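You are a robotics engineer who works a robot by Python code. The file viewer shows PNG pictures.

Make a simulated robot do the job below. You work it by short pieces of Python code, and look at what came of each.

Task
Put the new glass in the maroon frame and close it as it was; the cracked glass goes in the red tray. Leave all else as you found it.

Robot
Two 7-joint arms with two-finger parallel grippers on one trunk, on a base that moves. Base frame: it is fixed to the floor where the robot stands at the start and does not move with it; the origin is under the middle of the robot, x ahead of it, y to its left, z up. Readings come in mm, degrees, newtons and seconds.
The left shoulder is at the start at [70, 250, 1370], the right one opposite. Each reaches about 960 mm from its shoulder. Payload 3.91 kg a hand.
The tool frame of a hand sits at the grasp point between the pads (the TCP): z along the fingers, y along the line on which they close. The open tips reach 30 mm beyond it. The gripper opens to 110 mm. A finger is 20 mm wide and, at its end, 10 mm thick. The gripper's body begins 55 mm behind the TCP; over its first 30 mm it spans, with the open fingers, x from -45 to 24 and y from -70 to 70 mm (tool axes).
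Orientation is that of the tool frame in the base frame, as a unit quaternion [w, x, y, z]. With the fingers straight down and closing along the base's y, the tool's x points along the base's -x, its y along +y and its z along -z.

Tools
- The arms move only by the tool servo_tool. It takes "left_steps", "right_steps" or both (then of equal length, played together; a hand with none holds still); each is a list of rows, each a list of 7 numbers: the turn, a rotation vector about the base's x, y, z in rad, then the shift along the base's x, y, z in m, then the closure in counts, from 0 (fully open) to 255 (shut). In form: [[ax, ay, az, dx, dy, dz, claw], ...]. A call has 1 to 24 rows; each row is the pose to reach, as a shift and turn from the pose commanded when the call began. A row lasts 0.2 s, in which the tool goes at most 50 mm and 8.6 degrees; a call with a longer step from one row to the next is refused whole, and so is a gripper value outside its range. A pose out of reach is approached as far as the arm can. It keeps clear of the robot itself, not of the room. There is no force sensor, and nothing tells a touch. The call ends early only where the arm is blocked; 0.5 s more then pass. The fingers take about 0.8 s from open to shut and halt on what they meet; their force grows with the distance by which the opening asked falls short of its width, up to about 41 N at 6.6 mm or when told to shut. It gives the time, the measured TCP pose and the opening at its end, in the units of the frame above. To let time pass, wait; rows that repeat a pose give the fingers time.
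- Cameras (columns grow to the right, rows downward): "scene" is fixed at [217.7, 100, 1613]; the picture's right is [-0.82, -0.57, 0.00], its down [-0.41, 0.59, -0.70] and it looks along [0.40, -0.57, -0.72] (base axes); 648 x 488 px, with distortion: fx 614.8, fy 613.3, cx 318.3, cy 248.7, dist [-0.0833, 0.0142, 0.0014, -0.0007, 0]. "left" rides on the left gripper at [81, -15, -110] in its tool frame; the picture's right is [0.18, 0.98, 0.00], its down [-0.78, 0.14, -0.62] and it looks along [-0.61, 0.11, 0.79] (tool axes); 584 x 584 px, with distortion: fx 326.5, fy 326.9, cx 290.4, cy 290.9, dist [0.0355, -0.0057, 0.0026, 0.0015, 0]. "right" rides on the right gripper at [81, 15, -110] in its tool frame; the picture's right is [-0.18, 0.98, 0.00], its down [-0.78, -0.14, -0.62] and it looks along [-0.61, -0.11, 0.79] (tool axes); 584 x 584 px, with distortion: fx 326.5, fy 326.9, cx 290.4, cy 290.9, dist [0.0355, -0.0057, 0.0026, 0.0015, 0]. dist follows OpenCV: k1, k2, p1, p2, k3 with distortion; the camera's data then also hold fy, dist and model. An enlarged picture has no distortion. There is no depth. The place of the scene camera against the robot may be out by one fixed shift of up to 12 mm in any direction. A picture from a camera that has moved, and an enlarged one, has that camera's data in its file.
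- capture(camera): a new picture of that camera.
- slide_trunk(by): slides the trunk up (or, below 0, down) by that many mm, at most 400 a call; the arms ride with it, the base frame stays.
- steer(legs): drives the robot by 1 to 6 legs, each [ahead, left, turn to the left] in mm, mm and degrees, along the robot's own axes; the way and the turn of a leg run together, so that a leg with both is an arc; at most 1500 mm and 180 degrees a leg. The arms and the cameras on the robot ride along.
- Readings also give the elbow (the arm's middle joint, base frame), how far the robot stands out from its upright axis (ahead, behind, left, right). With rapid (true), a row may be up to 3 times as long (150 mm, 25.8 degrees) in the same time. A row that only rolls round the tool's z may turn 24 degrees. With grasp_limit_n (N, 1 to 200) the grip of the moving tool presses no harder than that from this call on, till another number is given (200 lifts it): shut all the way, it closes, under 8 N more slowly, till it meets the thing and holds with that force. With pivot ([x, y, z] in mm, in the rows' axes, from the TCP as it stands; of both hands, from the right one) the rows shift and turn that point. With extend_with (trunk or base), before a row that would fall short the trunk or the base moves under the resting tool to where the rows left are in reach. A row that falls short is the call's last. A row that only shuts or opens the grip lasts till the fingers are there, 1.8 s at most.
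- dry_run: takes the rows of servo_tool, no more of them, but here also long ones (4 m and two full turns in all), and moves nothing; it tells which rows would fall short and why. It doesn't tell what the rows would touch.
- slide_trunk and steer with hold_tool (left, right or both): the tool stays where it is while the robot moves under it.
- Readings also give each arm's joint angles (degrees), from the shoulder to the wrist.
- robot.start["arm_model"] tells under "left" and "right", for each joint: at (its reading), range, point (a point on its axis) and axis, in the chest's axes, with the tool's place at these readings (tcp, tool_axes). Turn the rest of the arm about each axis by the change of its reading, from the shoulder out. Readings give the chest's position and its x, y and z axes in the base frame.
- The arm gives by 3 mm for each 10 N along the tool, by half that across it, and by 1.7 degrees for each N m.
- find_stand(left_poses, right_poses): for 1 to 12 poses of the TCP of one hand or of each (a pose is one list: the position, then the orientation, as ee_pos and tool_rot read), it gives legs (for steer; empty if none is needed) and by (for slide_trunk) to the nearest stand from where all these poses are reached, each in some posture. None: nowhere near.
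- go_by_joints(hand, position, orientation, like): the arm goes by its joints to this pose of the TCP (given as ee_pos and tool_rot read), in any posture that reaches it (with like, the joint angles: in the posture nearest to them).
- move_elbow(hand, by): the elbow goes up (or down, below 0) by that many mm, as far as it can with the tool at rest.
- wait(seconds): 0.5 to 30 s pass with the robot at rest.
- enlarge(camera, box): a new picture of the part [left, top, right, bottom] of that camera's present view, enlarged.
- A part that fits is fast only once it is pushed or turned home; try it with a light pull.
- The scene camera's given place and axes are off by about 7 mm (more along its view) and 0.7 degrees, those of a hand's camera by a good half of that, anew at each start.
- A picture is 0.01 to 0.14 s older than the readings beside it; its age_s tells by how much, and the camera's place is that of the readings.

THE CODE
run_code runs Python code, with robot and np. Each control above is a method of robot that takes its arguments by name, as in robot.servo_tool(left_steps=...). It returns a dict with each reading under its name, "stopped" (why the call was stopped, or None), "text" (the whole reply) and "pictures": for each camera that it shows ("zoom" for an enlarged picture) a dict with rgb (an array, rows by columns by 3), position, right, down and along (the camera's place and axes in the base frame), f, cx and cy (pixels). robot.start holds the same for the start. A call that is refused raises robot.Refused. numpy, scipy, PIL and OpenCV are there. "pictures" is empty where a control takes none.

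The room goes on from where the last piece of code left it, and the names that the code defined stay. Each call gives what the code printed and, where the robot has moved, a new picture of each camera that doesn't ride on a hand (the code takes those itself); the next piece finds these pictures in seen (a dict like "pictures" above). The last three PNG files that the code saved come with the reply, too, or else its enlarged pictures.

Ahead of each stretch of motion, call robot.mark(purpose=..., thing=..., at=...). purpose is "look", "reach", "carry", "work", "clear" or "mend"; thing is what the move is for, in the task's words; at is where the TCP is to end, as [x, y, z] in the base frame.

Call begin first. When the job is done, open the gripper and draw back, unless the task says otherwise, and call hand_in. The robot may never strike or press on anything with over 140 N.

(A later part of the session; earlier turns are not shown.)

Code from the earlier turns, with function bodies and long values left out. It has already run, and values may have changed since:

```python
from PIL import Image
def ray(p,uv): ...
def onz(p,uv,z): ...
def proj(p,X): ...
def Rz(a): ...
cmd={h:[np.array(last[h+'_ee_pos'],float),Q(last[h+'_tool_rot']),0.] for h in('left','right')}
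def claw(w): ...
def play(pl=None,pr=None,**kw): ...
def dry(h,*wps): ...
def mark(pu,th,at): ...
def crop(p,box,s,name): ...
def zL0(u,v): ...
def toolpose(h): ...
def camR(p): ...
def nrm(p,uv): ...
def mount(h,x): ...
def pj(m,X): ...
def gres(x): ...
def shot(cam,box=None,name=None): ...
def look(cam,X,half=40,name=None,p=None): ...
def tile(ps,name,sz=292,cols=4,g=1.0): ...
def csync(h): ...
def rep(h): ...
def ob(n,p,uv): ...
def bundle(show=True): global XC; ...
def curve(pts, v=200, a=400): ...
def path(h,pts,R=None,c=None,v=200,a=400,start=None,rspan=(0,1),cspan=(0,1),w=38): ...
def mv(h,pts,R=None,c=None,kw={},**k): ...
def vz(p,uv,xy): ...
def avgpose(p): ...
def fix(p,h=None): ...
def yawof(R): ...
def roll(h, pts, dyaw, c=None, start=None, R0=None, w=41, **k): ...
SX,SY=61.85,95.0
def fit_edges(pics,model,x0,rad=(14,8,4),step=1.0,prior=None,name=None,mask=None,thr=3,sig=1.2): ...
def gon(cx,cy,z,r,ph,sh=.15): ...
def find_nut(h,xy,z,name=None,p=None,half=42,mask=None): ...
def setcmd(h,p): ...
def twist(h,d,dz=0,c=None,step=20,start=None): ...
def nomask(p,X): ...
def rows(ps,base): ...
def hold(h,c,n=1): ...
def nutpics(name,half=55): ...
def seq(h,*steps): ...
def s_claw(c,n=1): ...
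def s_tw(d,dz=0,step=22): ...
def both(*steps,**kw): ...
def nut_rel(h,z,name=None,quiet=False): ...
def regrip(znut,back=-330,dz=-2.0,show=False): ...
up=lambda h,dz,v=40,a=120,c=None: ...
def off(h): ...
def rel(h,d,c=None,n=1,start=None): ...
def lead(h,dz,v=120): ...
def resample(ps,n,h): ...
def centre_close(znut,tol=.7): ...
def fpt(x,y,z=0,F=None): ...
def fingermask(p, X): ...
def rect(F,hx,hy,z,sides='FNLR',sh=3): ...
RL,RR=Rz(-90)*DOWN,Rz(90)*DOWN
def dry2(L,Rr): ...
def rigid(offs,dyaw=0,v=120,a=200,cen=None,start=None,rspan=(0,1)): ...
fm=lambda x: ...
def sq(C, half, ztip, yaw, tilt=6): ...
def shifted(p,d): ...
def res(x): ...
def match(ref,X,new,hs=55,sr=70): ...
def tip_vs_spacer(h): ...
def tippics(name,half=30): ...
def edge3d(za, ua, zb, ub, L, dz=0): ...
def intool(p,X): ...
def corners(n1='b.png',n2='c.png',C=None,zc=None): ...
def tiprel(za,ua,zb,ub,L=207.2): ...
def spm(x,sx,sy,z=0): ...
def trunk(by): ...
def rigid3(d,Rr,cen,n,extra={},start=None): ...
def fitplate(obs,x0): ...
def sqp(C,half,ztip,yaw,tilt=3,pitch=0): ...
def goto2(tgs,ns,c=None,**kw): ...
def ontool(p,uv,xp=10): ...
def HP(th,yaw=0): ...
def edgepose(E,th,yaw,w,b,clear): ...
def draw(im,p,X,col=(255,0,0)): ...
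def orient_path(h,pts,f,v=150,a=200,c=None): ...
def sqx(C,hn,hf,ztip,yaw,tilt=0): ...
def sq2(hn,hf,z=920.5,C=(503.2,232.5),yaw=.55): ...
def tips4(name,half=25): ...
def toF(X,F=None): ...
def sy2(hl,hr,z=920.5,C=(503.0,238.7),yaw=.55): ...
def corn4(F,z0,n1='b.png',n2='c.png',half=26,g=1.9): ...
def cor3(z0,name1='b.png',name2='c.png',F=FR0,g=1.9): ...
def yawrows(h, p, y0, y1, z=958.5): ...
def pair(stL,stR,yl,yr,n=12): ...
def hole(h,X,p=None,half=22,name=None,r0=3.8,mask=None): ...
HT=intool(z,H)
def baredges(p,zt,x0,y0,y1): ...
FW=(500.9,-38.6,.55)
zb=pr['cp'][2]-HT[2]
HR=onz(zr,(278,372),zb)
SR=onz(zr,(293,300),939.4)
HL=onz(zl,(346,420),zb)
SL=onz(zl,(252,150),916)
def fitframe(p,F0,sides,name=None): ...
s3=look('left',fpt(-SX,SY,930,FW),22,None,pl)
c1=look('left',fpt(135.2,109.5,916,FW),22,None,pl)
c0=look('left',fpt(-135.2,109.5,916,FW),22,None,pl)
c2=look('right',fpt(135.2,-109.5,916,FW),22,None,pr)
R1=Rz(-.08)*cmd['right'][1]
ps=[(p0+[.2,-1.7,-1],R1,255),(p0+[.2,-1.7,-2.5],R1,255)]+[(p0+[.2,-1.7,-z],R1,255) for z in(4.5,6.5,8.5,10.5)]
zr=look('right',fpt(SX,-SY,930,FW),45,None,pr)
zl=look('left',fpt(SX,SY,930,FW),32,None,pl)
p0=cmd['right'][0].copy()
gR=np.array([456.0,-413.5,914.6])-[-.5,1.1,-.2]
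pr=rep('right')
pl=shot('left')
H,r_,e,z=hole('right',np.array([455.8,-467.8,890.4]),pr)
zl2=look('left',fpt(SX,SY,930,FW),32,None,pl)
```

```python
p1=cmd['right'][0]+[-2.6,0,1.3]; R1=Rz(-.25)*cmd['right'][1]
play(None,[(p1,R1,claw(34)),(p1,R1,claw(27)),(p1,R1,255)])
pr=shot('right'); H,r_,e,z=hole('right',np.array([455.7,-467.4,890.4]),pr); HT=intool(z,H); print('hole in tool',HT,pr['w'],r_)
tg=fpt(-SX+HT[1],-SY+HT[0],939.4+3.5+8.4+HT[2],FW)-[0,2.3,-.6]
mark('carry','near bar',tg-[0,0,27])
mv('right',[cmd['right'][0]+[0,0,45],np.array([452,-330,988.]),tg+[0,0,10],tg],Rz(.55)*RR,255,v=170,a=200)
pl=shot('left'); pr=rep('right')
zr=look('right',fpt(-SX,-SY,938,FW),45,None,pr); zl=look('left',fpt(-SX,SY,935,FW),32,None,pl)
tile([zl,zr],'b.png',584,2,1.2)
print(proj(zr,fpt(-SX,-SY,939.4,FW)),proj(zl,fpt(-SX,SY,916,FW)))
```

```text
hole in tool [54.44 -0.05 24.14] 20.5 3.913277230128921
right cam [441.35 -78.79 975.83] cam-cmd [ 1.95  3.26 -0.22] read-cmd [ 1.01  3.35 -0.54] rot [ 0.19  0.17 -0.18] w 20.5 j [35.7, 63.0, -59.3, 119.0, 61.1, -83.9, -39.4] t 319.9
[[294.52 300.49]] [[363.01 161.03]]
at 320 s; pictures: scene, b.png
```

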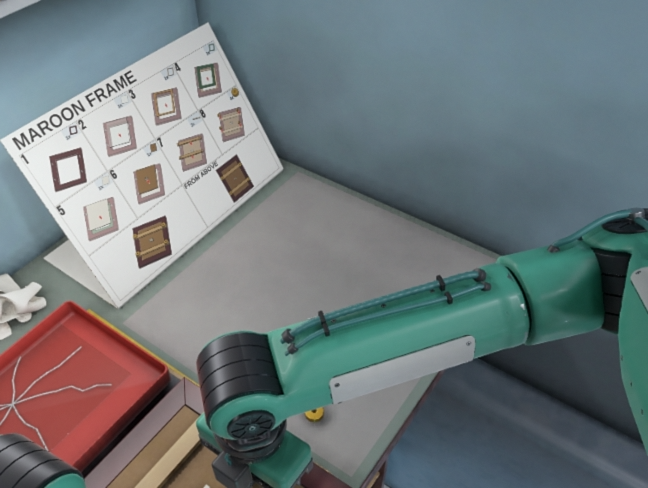

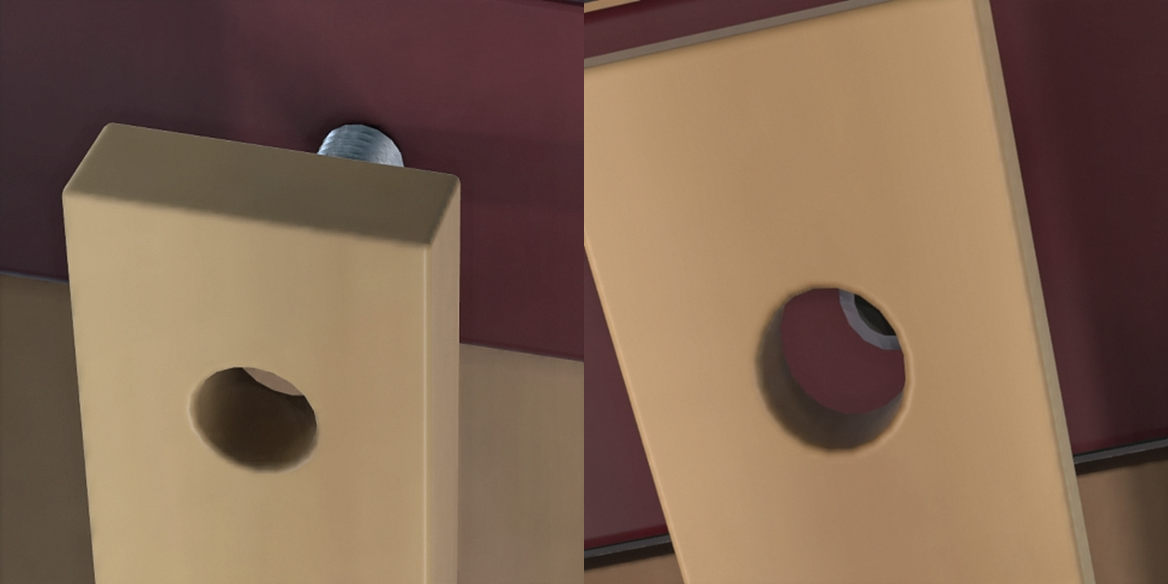

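```python
zb=pr['cp'][2]-HT[2]; print(zb)
HR=onz(zr,(249,370),zb); SR=onz(zr,(304,301),939.4); print('right hole',HR,'stud',SR,HR-SR)
for dz in(0,-.8):
    HL=onz(zl,(253,419),zb+dz); SL=onz(zl,(361,159),916); print('left hole',HL,'stud',SL,HL-SL)
```

```text
951.6824338095389
right hole [ 441.52 -133.24  951.68] stud [ 439.45 -134.07  939.4 ] [ 2.07  0.84 12.28]
left hole [440.2   57.78 951.68] stud [438.    55.94 916.  ] [ 2.2   1.83 35.68]
left hole [439.96  57.18 950.88] stud [438.    55.94 916.  ] [ 1.97  1.24 34.88]
at 320 s; pictures: none, as the robot has not moved
```

```python
p0=cmd['right'][0].copy(); R1=cmd['right'][1]
mark('carry','near bar',p0+[-2.1,-1.1,-27.3])
d=np.array([-2.15,-1.1,0])
play(None,[(p0+d+[0,0,-z],R1,255) for z in(1,2.5,4.5,6.5,8.5,10.5)])
pl=shot('left'); pr=rep('right')
zr=look('right',fpt(-SX,-SY,938,FW),45,None,pr); zl=look('left',fpt(-SX,SY,935,FW),32,None,pl)
tile([zl,zr],'b.png',584,2,1.2)
```

```text
right cam [437.89 -80.8  965.66] cam-cmd [0.65 2.36 0.11] read-cmd [ 0.46  2.35 -0.84] rot [ 0.17  0.13 -0.24] w 20.5 j [34.7, 63.1, -59.8, 118.6, 60.2, -82.6, -39.5] t 321.4
at 321 s; pictures: scene, b.png
```

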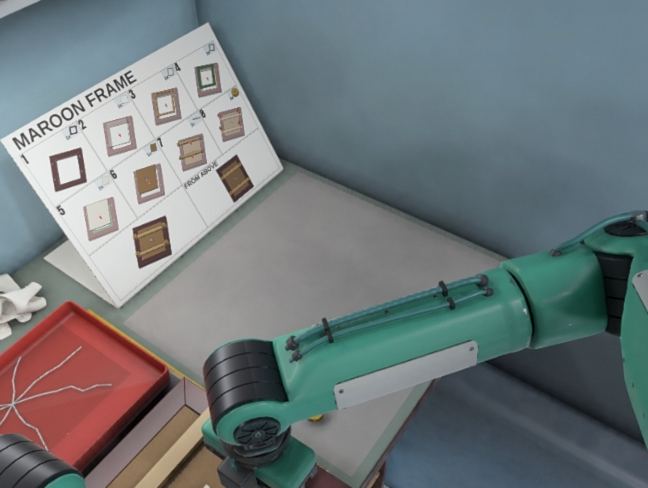

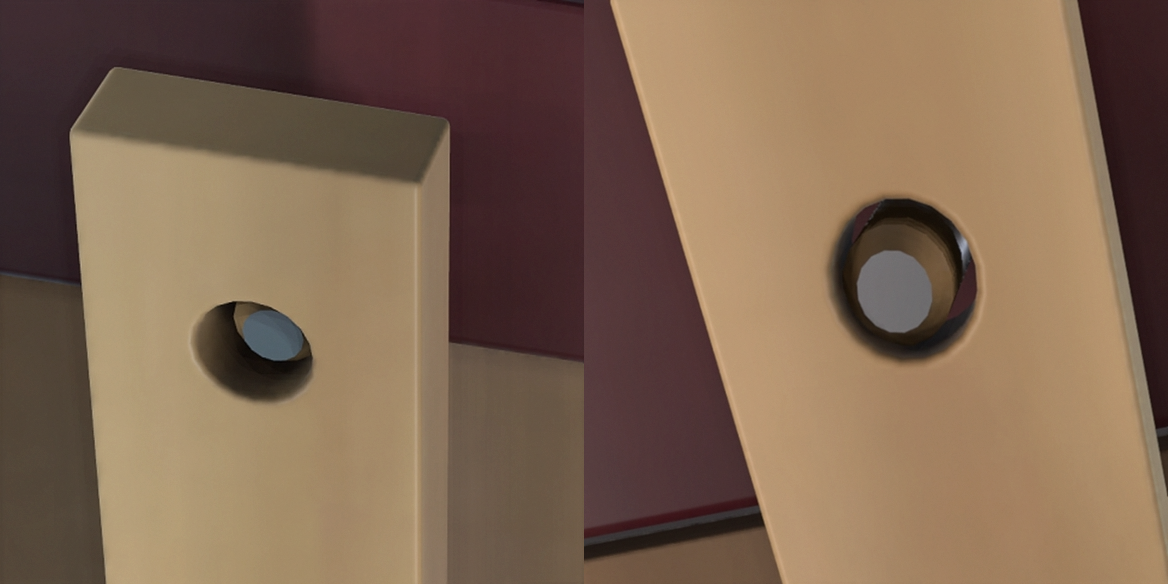

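```python
p0=cmd['right'][0].copy()
mark('carry','near bar',p0+[0,0,-16.8])
mv('right',[p0+[.6,.5,-16.8]],None,255,v=25,a=60)
pr=rep('right'); zr=look('right',fpt(-SX,-SY,930,FW),45,None,pr); zl=look('left',fpt(-SX,SY,930,FW),32,None,pl)
p0=cmd['right'][0].copy()
mark('clear','near bar',p0+[0,0,35])
play(None,[(p0,cmd['right'][1],claw(28)),(p0+[0,0,1],cmd['right'][1],claw(40))])
gR=np.array([561.5,-214.5,916.])-[-.3,1.5,-.6]
mark('reach','nut',gR)
mv('right',[p0+[0,0,45],np.array([520,-190,990.]),gR+[0,0,45],gR],RR,claw(40),v=150,a=240)
pr=rep('right'); pl=shot('left')
xn,_=nut_rel('right',895,'a.png')
zl2=look('left',fpt(-SX,SY,930,FW),32,None,pl)
tile([zl,zr,zl2,pr],'b.png',584,2,1.2)
```

```text
right cam [438.93 -80.47 948.88] cam-cmd [1.09 2.18 0.14] read-cmd [ 0.46  1.85 -0.44] rot [ 0.18  0.1  -0.23] w 20.5 j [33.6, 62.3, -60.5, 117.1, 58.7, -81.1, -39.9] t 322.8
right cam [ 563.6  -214.07  915.41] cam-cmd [ 1.8   1.93 -1.19] read-cmd [ 2.   2.1 -1.1] rot [ 0.06  0.25 -0.15] w 39.6 j [39.2, 58.0, -56.7, 85.5, 66.1, -76.6, -67.2] t 326.8
right nut [ 560.37 -214.19] r 12.44 ph 7.0 e 0.56 rel [-3.23 -0.13] tool [ 0.16  3.14 20.42]
at 327 s; pictures: scene, a.png, b.png
```

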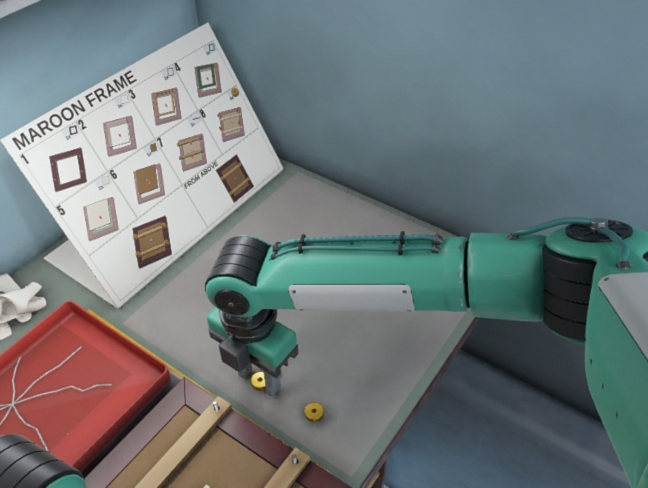

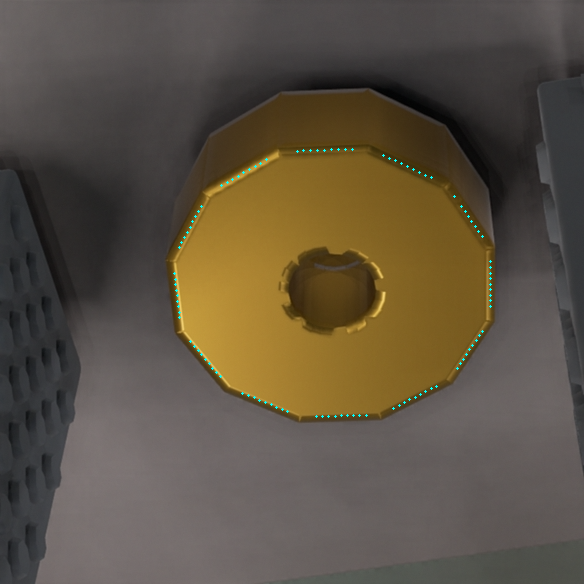

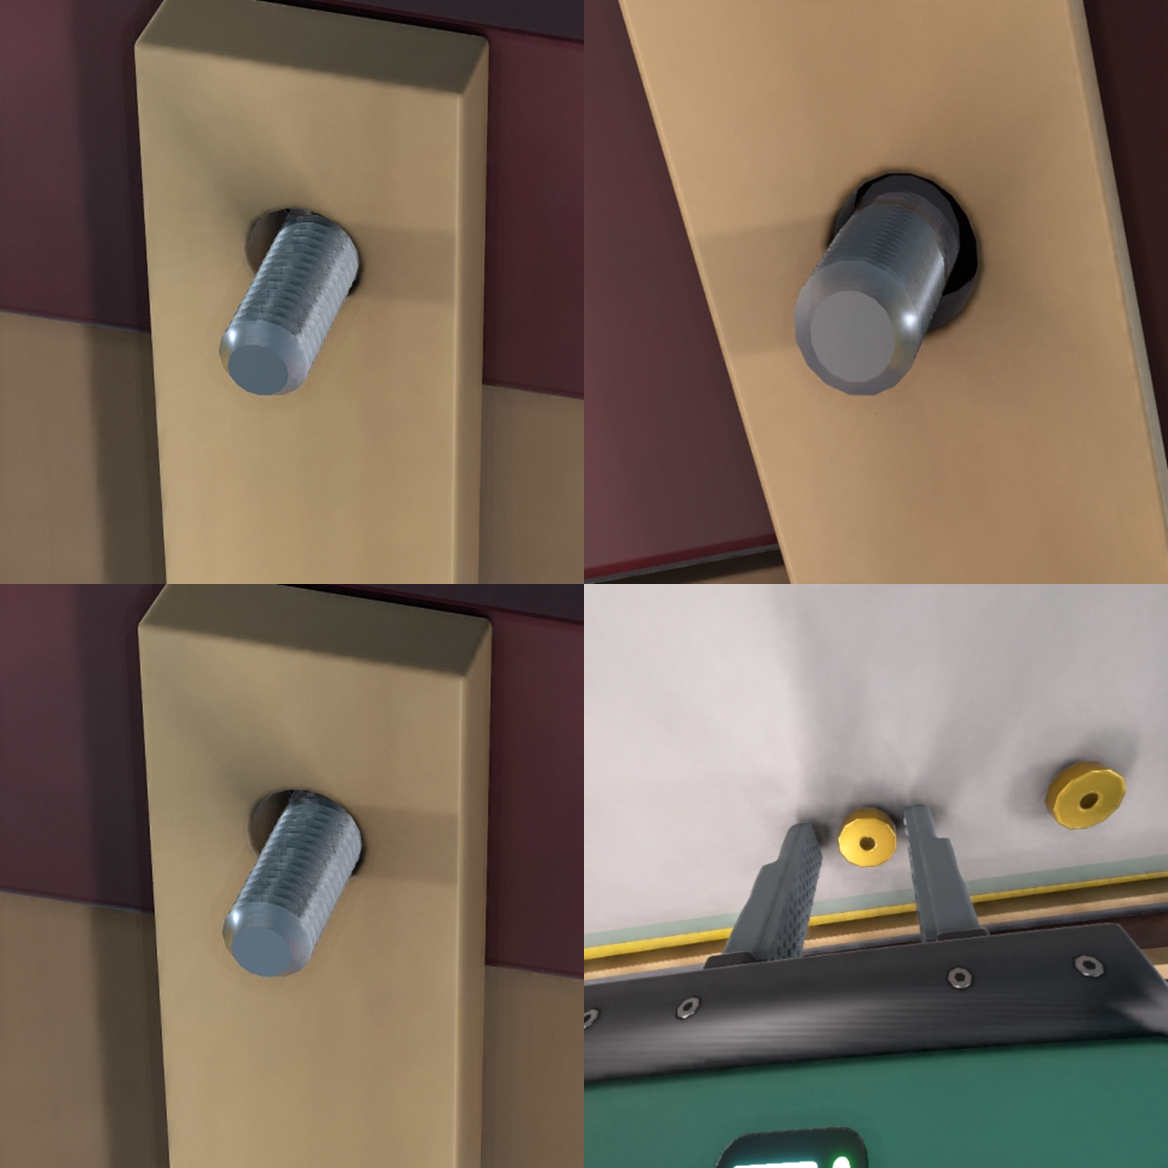

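```python
p1=cmd['right'][0]+[-3,0,.4]
play(None,[(p1,RR,claw(31)),(p1,RR,255)])
NT={}
def nut_tool(h,zt,name=None):
    p=shot(h); x,_=find_nut(h,p['cp'][:2],p['cp'][2]-zt,name,p,52,nomask); return intool(p,np.r_[x[:2],p['cp'][2]-zt]),x[2],p
NT['right'],r_,p=nut_tool('right',20.4); NT['left'],r2,p=nut_tool('left',20.4); print(NT)
sL=fpt(-SX,SY,981,FW); sR=fpt(SX,-SY,981,FW)
OFR=np.array([.6,2.0,-.6]); OFL=np.array([-.2,-.4,.3])
mark('carry','nuts',sR-[0,0,23])
PR=roll('right',[cmd['right'][0]+[0,0,66],sR-OFR+[0,0,8],sR-OFR],115,w=75,v=110,a=160,rspan=(.15,.95))
PL=roll('left',[sL-OFL+[0,0,12],sL-OFL],180,w=75,v=110,a=160)
print(len(PL),len(PR)); n=max(len(PL),len(PR)); PL=resample(PL,n,'left'); PR=resample(PR,n,'right')
for a in PR: print(a[0].round(0),end=' ')
print(robot.dry_run(left_steps=rows(PL,cmd['left']),right_steps=rows(PR,cmd['right']))['text'])
```

```text
right nut [ 559.6  -213.84] r 12.51 ph 7.4 e 0.38 rel [-0.86 -0.48] tool [ 0.45  0.84 20.4 ]
left nut [498.05  96.91] r 12.47 ph 21.2 e 0.45 rel [-1.3   0.31] tool [ 0.34 -1.05 20.41]
{'right': array([ 0.45,  0.84, 20.4 ]), 'left': array([ 0.34, -1.05, 20.41])}
13 10
[ 559. -216.  919.] [ 559. -216.  925.] [ 559. -216.  934.] [ 559. -216.  946.] [ 559. -213.  962.] [ 559. -204.  974.] [ 560. -191.  982.] [ 561. -176.  986.] [ 562. -160.  987.] [ 562. -148.  988.] [ 563. -139.  986.] [ 563. -135.  984.] [ 563. -135.  982.] every row is in reach
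at 327 s; pictures: scene, 910_zoom.png, 912_zoom.png
```

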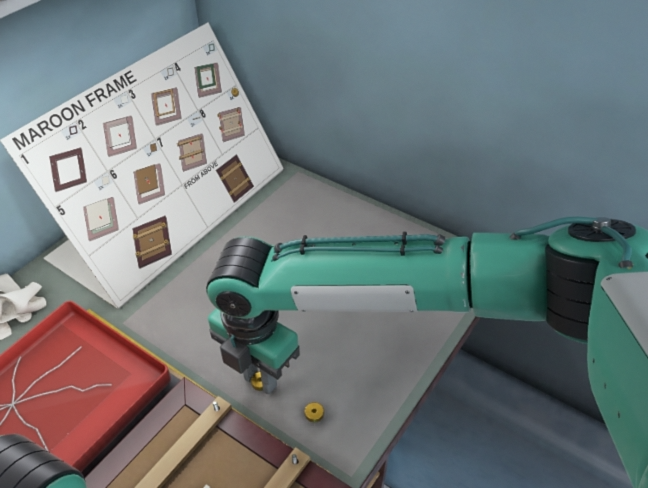

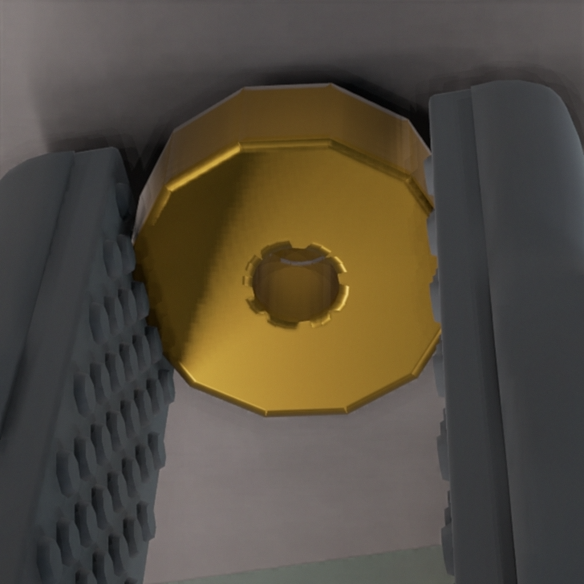

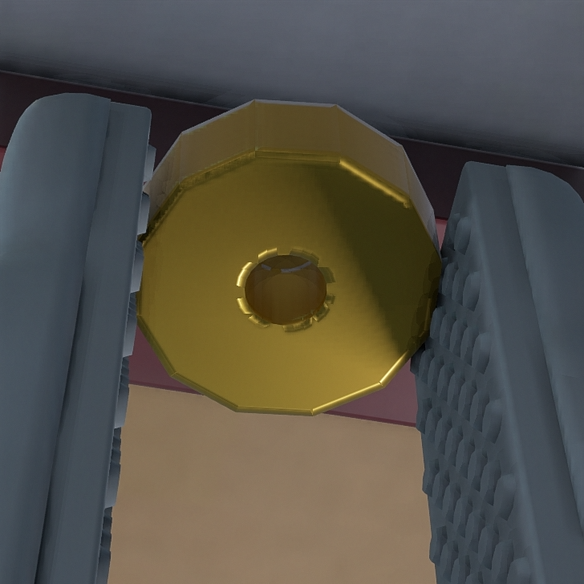

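```python
def ontoolz(p,uv,zt):
    o,v=ray(p,uv); o=intool(p,o); v=p['cR'].inv().apply(v); return o+v*(zt-o[2])/v[2]
out=[]
for h in('left','right'):
    p=shot(h); z=look(h,p['cp']+p['cR'].apply([5,0,25]),40,None,p); out.append(z)
    im=z['rgb'].copy()
    draw(im,z,[z['cp']+z['cR'].apply([10,s*p['w']/2,30]) for s in(-1,1)]+[z['cp']+z['cR'].apply([0,0,20.4])],(255,0,0)); z['rgb']=im; print(p['w'])
tile(out,'a.png',584,2,1.3)
```

```text
24.4
23.1
at 327 s; pictures: a.png
```

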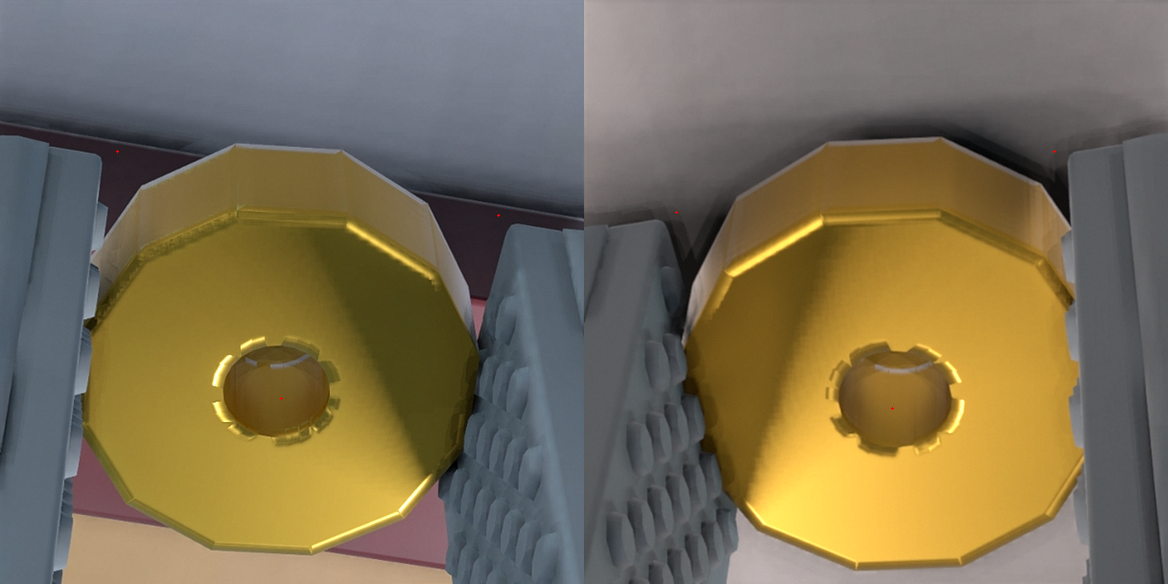

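```python
NT={'left':ontoolz(out[0],(277,391),20.4),'right':ontoolz(out[1],(311,401),20.4)}; print(NT)
play(PL,PR,rapid=True)
pl=rep('left'); pr=rep('right')
Image.fromarray(np.clip(np.hstack([pl['rgb'],pr['rgb']])*1.15,0,255).astype('uint8')).save('a.png')
def studview(name,sts,half=40):
    zs=[]
    for h,st in zip(('left','right'),sts):
        p=shot(h); z=look(h,fpt(*st,935,FW),half,None,p); zs.append(z)
        im=np.clip(z['rgb']*1.2,0,255).astype('uint8').copy(); c=fpt(*st,0,FW)
        for zz,col in((924.4,(255,0,0)),(938,(0,255,255))): draw(im,z,[c+[3*np.cos(a),3*np.sin(a),zz] for a in np.arange(0,6.28,.3)],col)
        z['ov']=im
    Image.fromarray(np.hstack([z['ov'] for z in zs])).save(name); return zs
zs=studview('b.png',[(-SX,SY),(SX,-SY)])
```

```text
{'left': array([ 0.47, -0.34, 20.4 ]), 'right': array([ 0.47,  0.29, 20.4 ])}
left cam [437.29  56.82 980.3 ] cam-cmd [-1.05  0.62 -0.4 ] read-cmd [-0.44  1.7  -0.5 ] rot [ 0.59 -0.35  0.08] w 24.4 j [41.9, -10.6, -69.1, 83.3, 36.1, -106.5, 166.3] t 330.5
right cam [ 563.66 -132.38  980.82] cam-cmd [ 0.6   2.62 -0.78] read-cmd [ 0.04  3.5  -0.6 ] rot [ 0.24  0.25 -0.05] w 23.1 j [51.5, 57.7, -66.9, 96.4, 69.4, -82.0, -168.8] t 330.5
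at 330 s; pictures: scene, a.png, b.png
```

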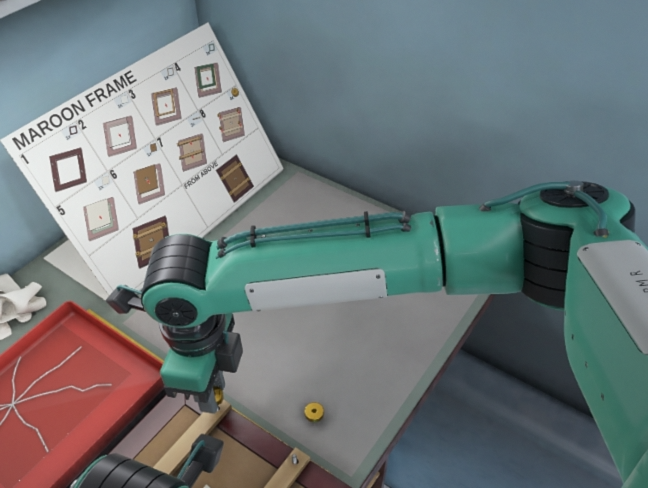

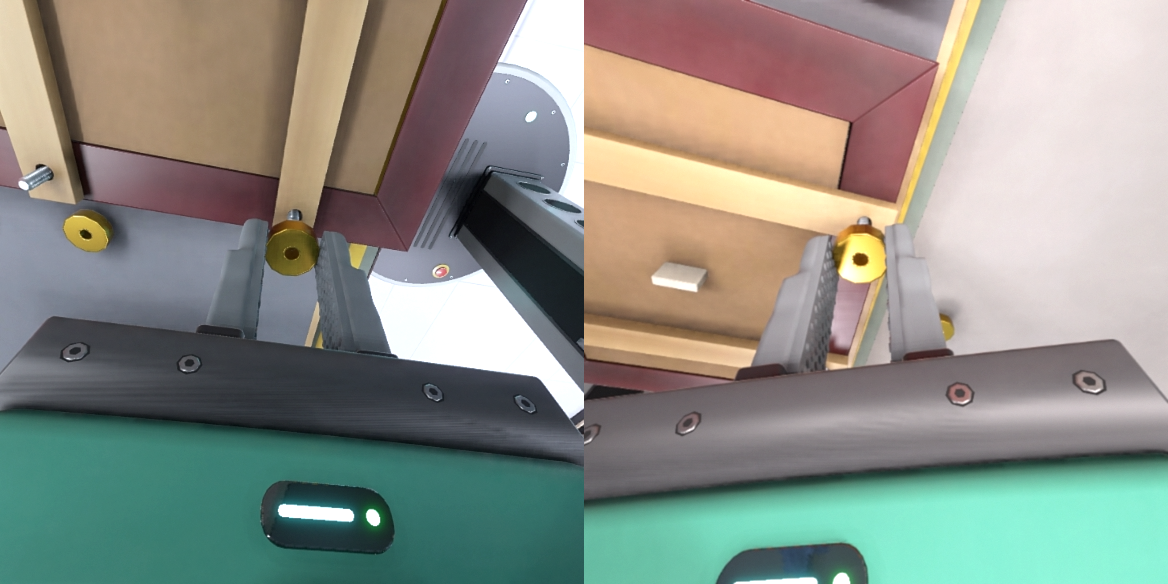

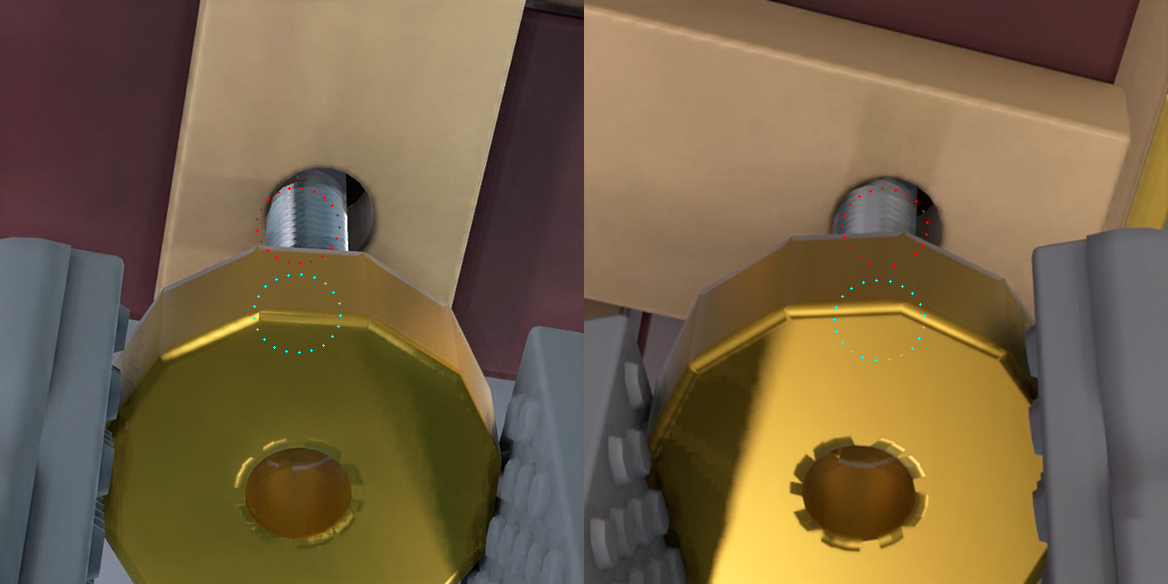

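```python
DL={}
for h,z,uv in(('left',zs[0],(308,214)),('right',zs[1],(292,229))):
    S=onz(z,uv,924.4); N=z['cp']+z['cR'].apply([NT[h][0],NT[h][1],33.4]); DL[h]=np.r_[(S-N)[:2],0]; print(h,'stud',S,'nut bottom',N,'move',DL[h])
print(sL,sR)
c0=look('left',fpt(-135.2,109.5,916,FW),22,None,pl); c2=look('right',fpt(135.2,-109.5,916,FW),22,None,pr)
tile([c0,c2],'a.png',584,2,1.2)
```

```text
left stud [437.57  54.75 924.4 ] nut bottom [437.83  56.69 946.9 ] move [-0.26 -1.94  0.  ]
right stud [ 563.37 -132.44  924.4 ] nut bottom [ 564.06 -132.3   947.42] move [-0.69 -0.13  0.  ]
[438.14  55.8  981.  ] [ 563.66 -133.    981.  ]
at 330 s; pictures: a.png
```

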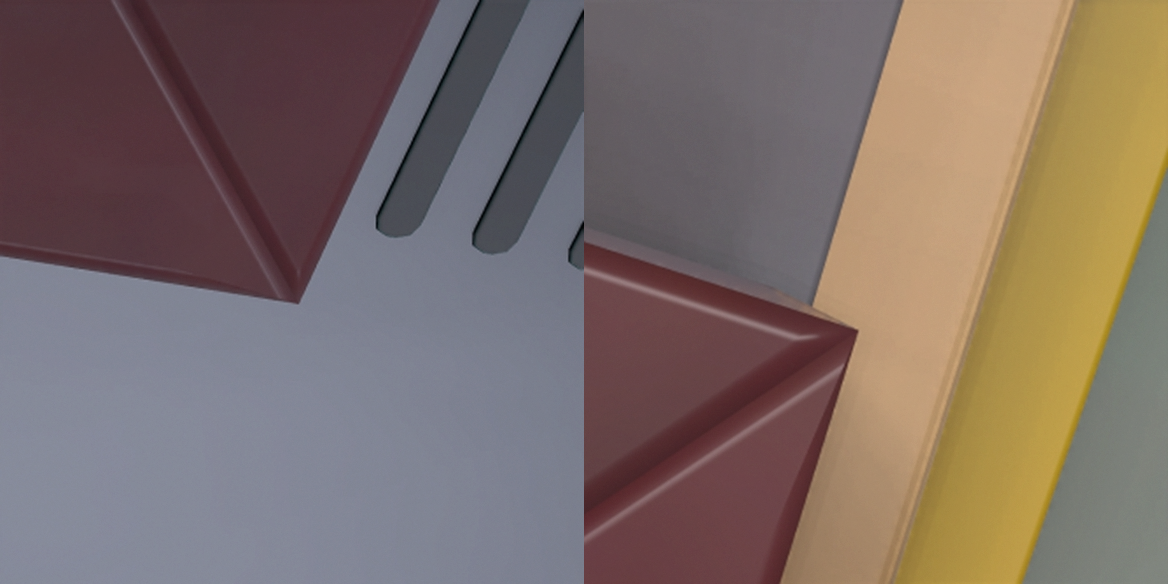

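```python
print(toF(onz(c0,(299,302),916),FW),toF(onz(c2,(274,330),916),FW))
a=look('left',fpt(-104.55,80,916,FW),22,None,pl); b=look('left',fpt(SX,SY,930,FW),26,None,pl); c=look('right',fpt(104.55,-80,916,FW),22,None,pr); d=look('left',fpt(-SX,SY+8,924,FW),40,None,pl)
tile([a,b,c,d],'a.png',584,2,1.3)
print(proj(a,fpt(-104.55,80,916,FW)),proj(b,fpt(SX,SY,939.4,FW)),proj(c,fpt(104.55,-80,916,FW)),proj(c0,fpt(-135.2,109.5,916,FW)),proj(c2,fpt(135.2,-109.5,916,FW)))
```

```text
[-135.1  109.4  916. ] [ 134.43 -109.17  916.  ]
[[302.53 294.71]] [[156.92 384.53]] [[292.54 303.9 ]] [[300.23 304.15]] [[293.17 303.81]]
at 330 s; pictures: a.png
```

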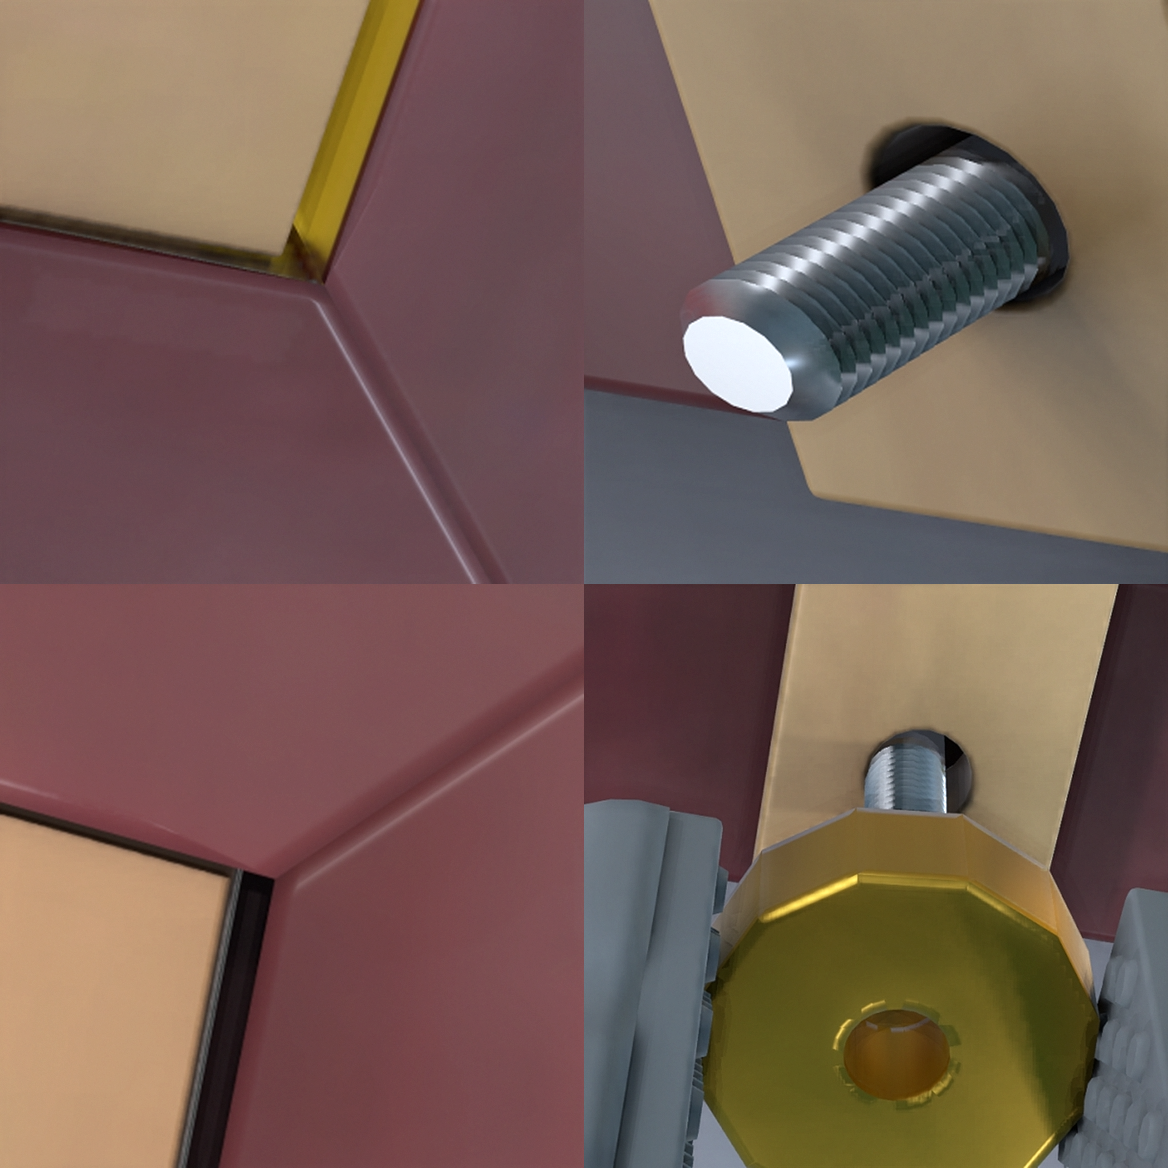

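```python
DL={'left':np.array([-.3,-1.7,0]),'right':np.array([-.8,-.1,0])}
mark('carry','nuts',cmd['right'][0]+DL['right']+[0,0,-19])
P={h:[(cmd[h][0]+DL[h]+[0,0,-z],cmd[h][1],255) for z in(2,4.5,6.5,8.5,10.5,12.5)] for h in cmd}
play(P['left'],P['right'])
ps=nutpics('b.png',45)
```

```text
left cam [437.29  54.38 968.04] cam-cmd [-0.75 -0.12 -0.16] read-cmd [-0.54  0.4  -0.6 ] rot [ 0.44 -0.31 -0.23] w 24.4 j [41.3, -10.7, -69.6, 82.2, 35.4, -105.0, 165.6] t 332.0
right cam [ 562.68 -132.69  968.46] cam-cmd [ 0.42  2.41 -0.64] read-cmd [ 0.14  2.5  -1.4 ] rot [ 0.16  0.27 -0.18] w 23.1 j [50.6, 57.2, -67.3, 95.6, 68.6, -80.8, -168.9] t 332.0
at 332 s; pictures: scene, b.png
```

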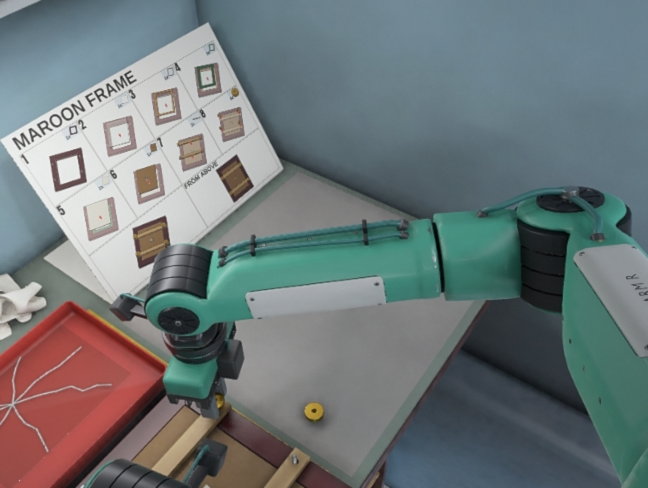

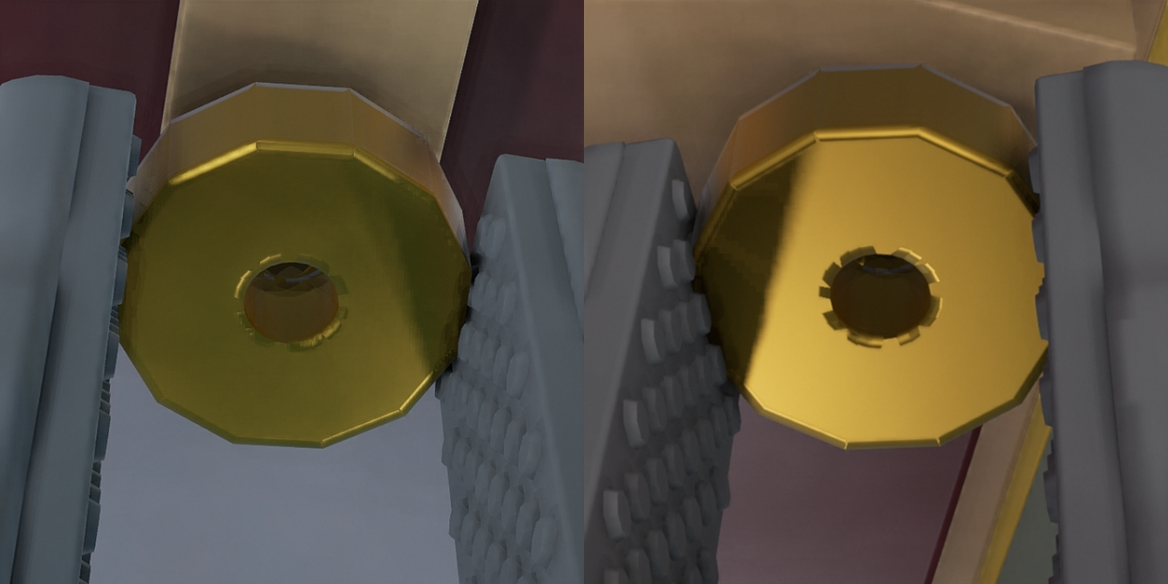

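```python
mark('carry','nuts',cmd['right'][0]+[0,0,-8])
play(rel('left',[0,.2,-7.8],n=5),rel('right',[0,0,-8.1],n=5))
ps=nutpics('b.png',45)
```

```text
left cam [436.2   54.68 965.67] cam-cmd [-1.85 -0.02  5.27] read-cmd [-2.44  0.6   5.2 ] rot [ 0.36 -0.53 -0.11] w 23.9 j [41.1, -10.7, -69.7, 81.6, 35.1, -104.4, 165.4] t 333.2
right cam [ 562.22 -132.58  963.02] cam-cmd [-0.04  2.53  2.02] read-cmd [-0.56  2.6   2.1 ] rot [ 0.12  0.22 -0.21] w 23.1 j [50.2, 56.9, -67.5, 94.9, 68.2, -80.2, -169.2] t 333.2
at 333 s; pictures: scene, b.png
```

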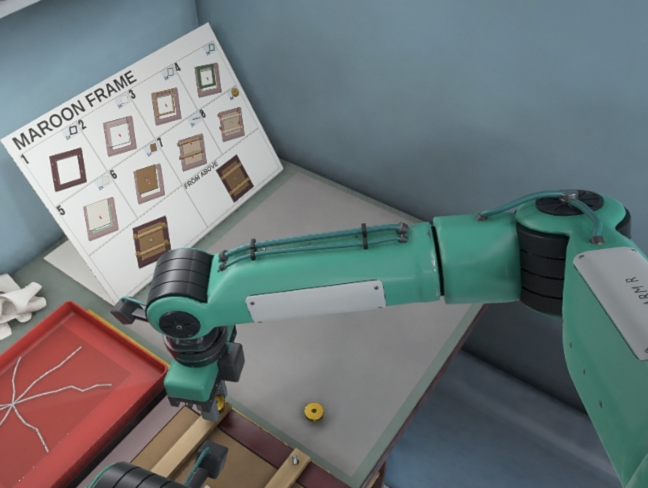

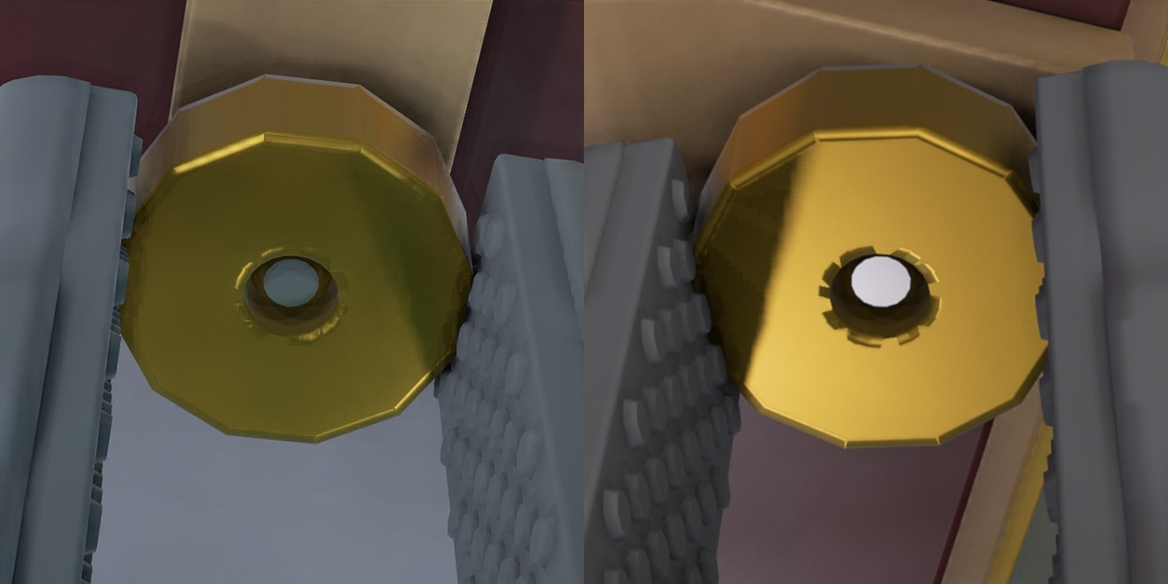

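```python
for z,top,bot,hc,tip in((ps[0],((266,133),(361,145)),((228,435),(316,442)),(291,295),(291,283)),(ps[1],((233,129),(334,126)),((262,447),(355,444)),(297,295),(297,281))):
    for zt in(20.4,22,24):
        T=np.mean([ontoolz(z,u,zt) for u in top],0); B=np.mean([ontoolz(z,u,zt) for u in bot],0)
        print(z['cam'],zt,'across',round(np.linalg.norm(T-B),2),'centre',(T+B)/2,'hole',ontoolz(z,hc,zt))
    print('tip at 939.4',onz(z,tip,939.4),intool(z,onz(z,tip,939.4)))
pl=shot('left'); pr=shot('right')
a=look('left',fpt(-104.55,80,916,FW),22,None,pl); b=look('left',fpt(SX,SY,930,FW),26,None,pl); c=look('right',fpt(104.55,-80,916,FW),22,None,pr); d=look('left',fpt(-135.2,109.5,916,FW),22,None,pl)
tile([a,b,c,d],'a.png',584,2,1.3)
print(proj(a,fpt(-104.55,80,916,FW)),proj(b,fpt(SX,SY,939.4,FW)),proj(c,fpt(104.55,-80,916,FW)),proj(d,fpt(-135.2,109.5,916,FW)))
```

```text
left 20.4 across 24.35 centre [ 0.97 -0.43 20.4 ] hole [ 1.06 -0.5  20.4 ]
left 22 across 24.66 centre [ 0.01 -0.25 22.  ] hole [ 0.11 -0.32 22.  ]
left 24 across 25.04 centre [-1.18 -0.02 24.  ] hole [-1.09 -0.09 24.  ]
tip at 939.4 [436.46  56.3  939.4 ] [-1.46 -0.02 26.28]
right 20.4 across 24.83 centre [ 0.7   0.37 20.4 ] hole [ 0.71  0.39 20.4 ]
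right 22 across 25.16 centre [-0.29  0.11 22.  ] hole [-0.28  0.14 22.  ]
right 24 across 25.58 centre [-1.53 -0.2  24.  ] hole [-1.52 -0.18 24.  ]
tip at 939.4 [ 562.  -132.7  939.4] [-0.19  0.11 23.62]
[[305.39 299.99]] [[ 23.24 397.96]] [[298.53 299.12]] [[302.79 299.59]]
at 333 s; pictures: a.png
```

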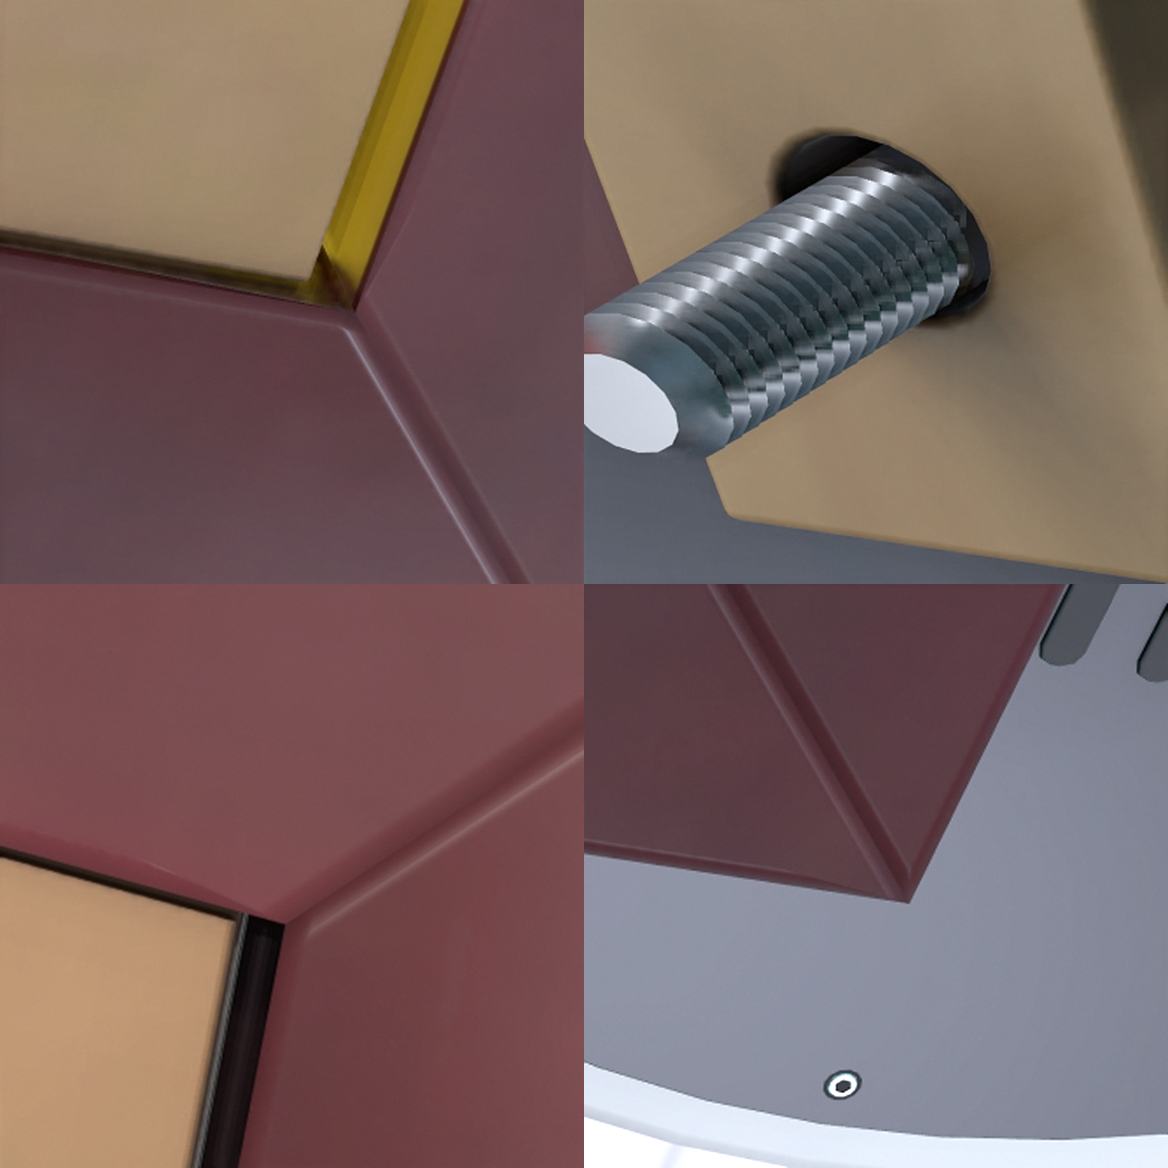

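```python
def tw(h,d,dz,off=(0,0),step=22,start=None,c=None):
    p,R,c0=start or cmd[h]; n=int(np.ceil(abs(d)/step)); c=c0 if c is None else c
    o=R.apply([off[0],off[1],0]); cen=p+o
    return [(cen-Rz(d*i/n).apply(o)+[0,0,dz*i/n],Rz(d*i/n)*R,c) for i in range(1,n+1)]
mark('work','nuts',cmd['right'][0])
sl=[cmd['left'][0]+[0,0,3.0],cmd['left'][1],255]; sr=[cmd['right'][0]+[0,0,.5],cmd['right'][1],255]
PL=[tuple(sl)]+tw('left',-330,-.9,(-1.4,0),start=sl); PR=[tuple(sr)]+tw('right',-330,-.9,(0,0),start=sr)
try: play(PL,PR)
except robot.Refused as e:
    print('refused',e); play(PL,PR,rapid=True)
ps=nutpics('b.png',45)
```

```text
left cam [437.56  54.71 963.48] cam-cmd [-1.18 -0.18  0.98] read-cmd [-1.34  0.51  0.5 ] rot [ 0.1  -0.22 -0.2 ] w 23.2 j [75.7, -9.9, -108.0, 81.4, 77.4, -73.1, -144.6] t 336.9
right cam [ 563.16 -132.89  961.82] cam-cmd [0.9  2.22 1.22] read-cmd [0.44 1.9  1.4 ] rot [0.07 0.17 0.27] w 23.1 j [23.8, 38.8, -22.3, 95.1, 44.5, -102.6, 145.6] t 336.9
at 337 s; pictures: scene, b.png
```

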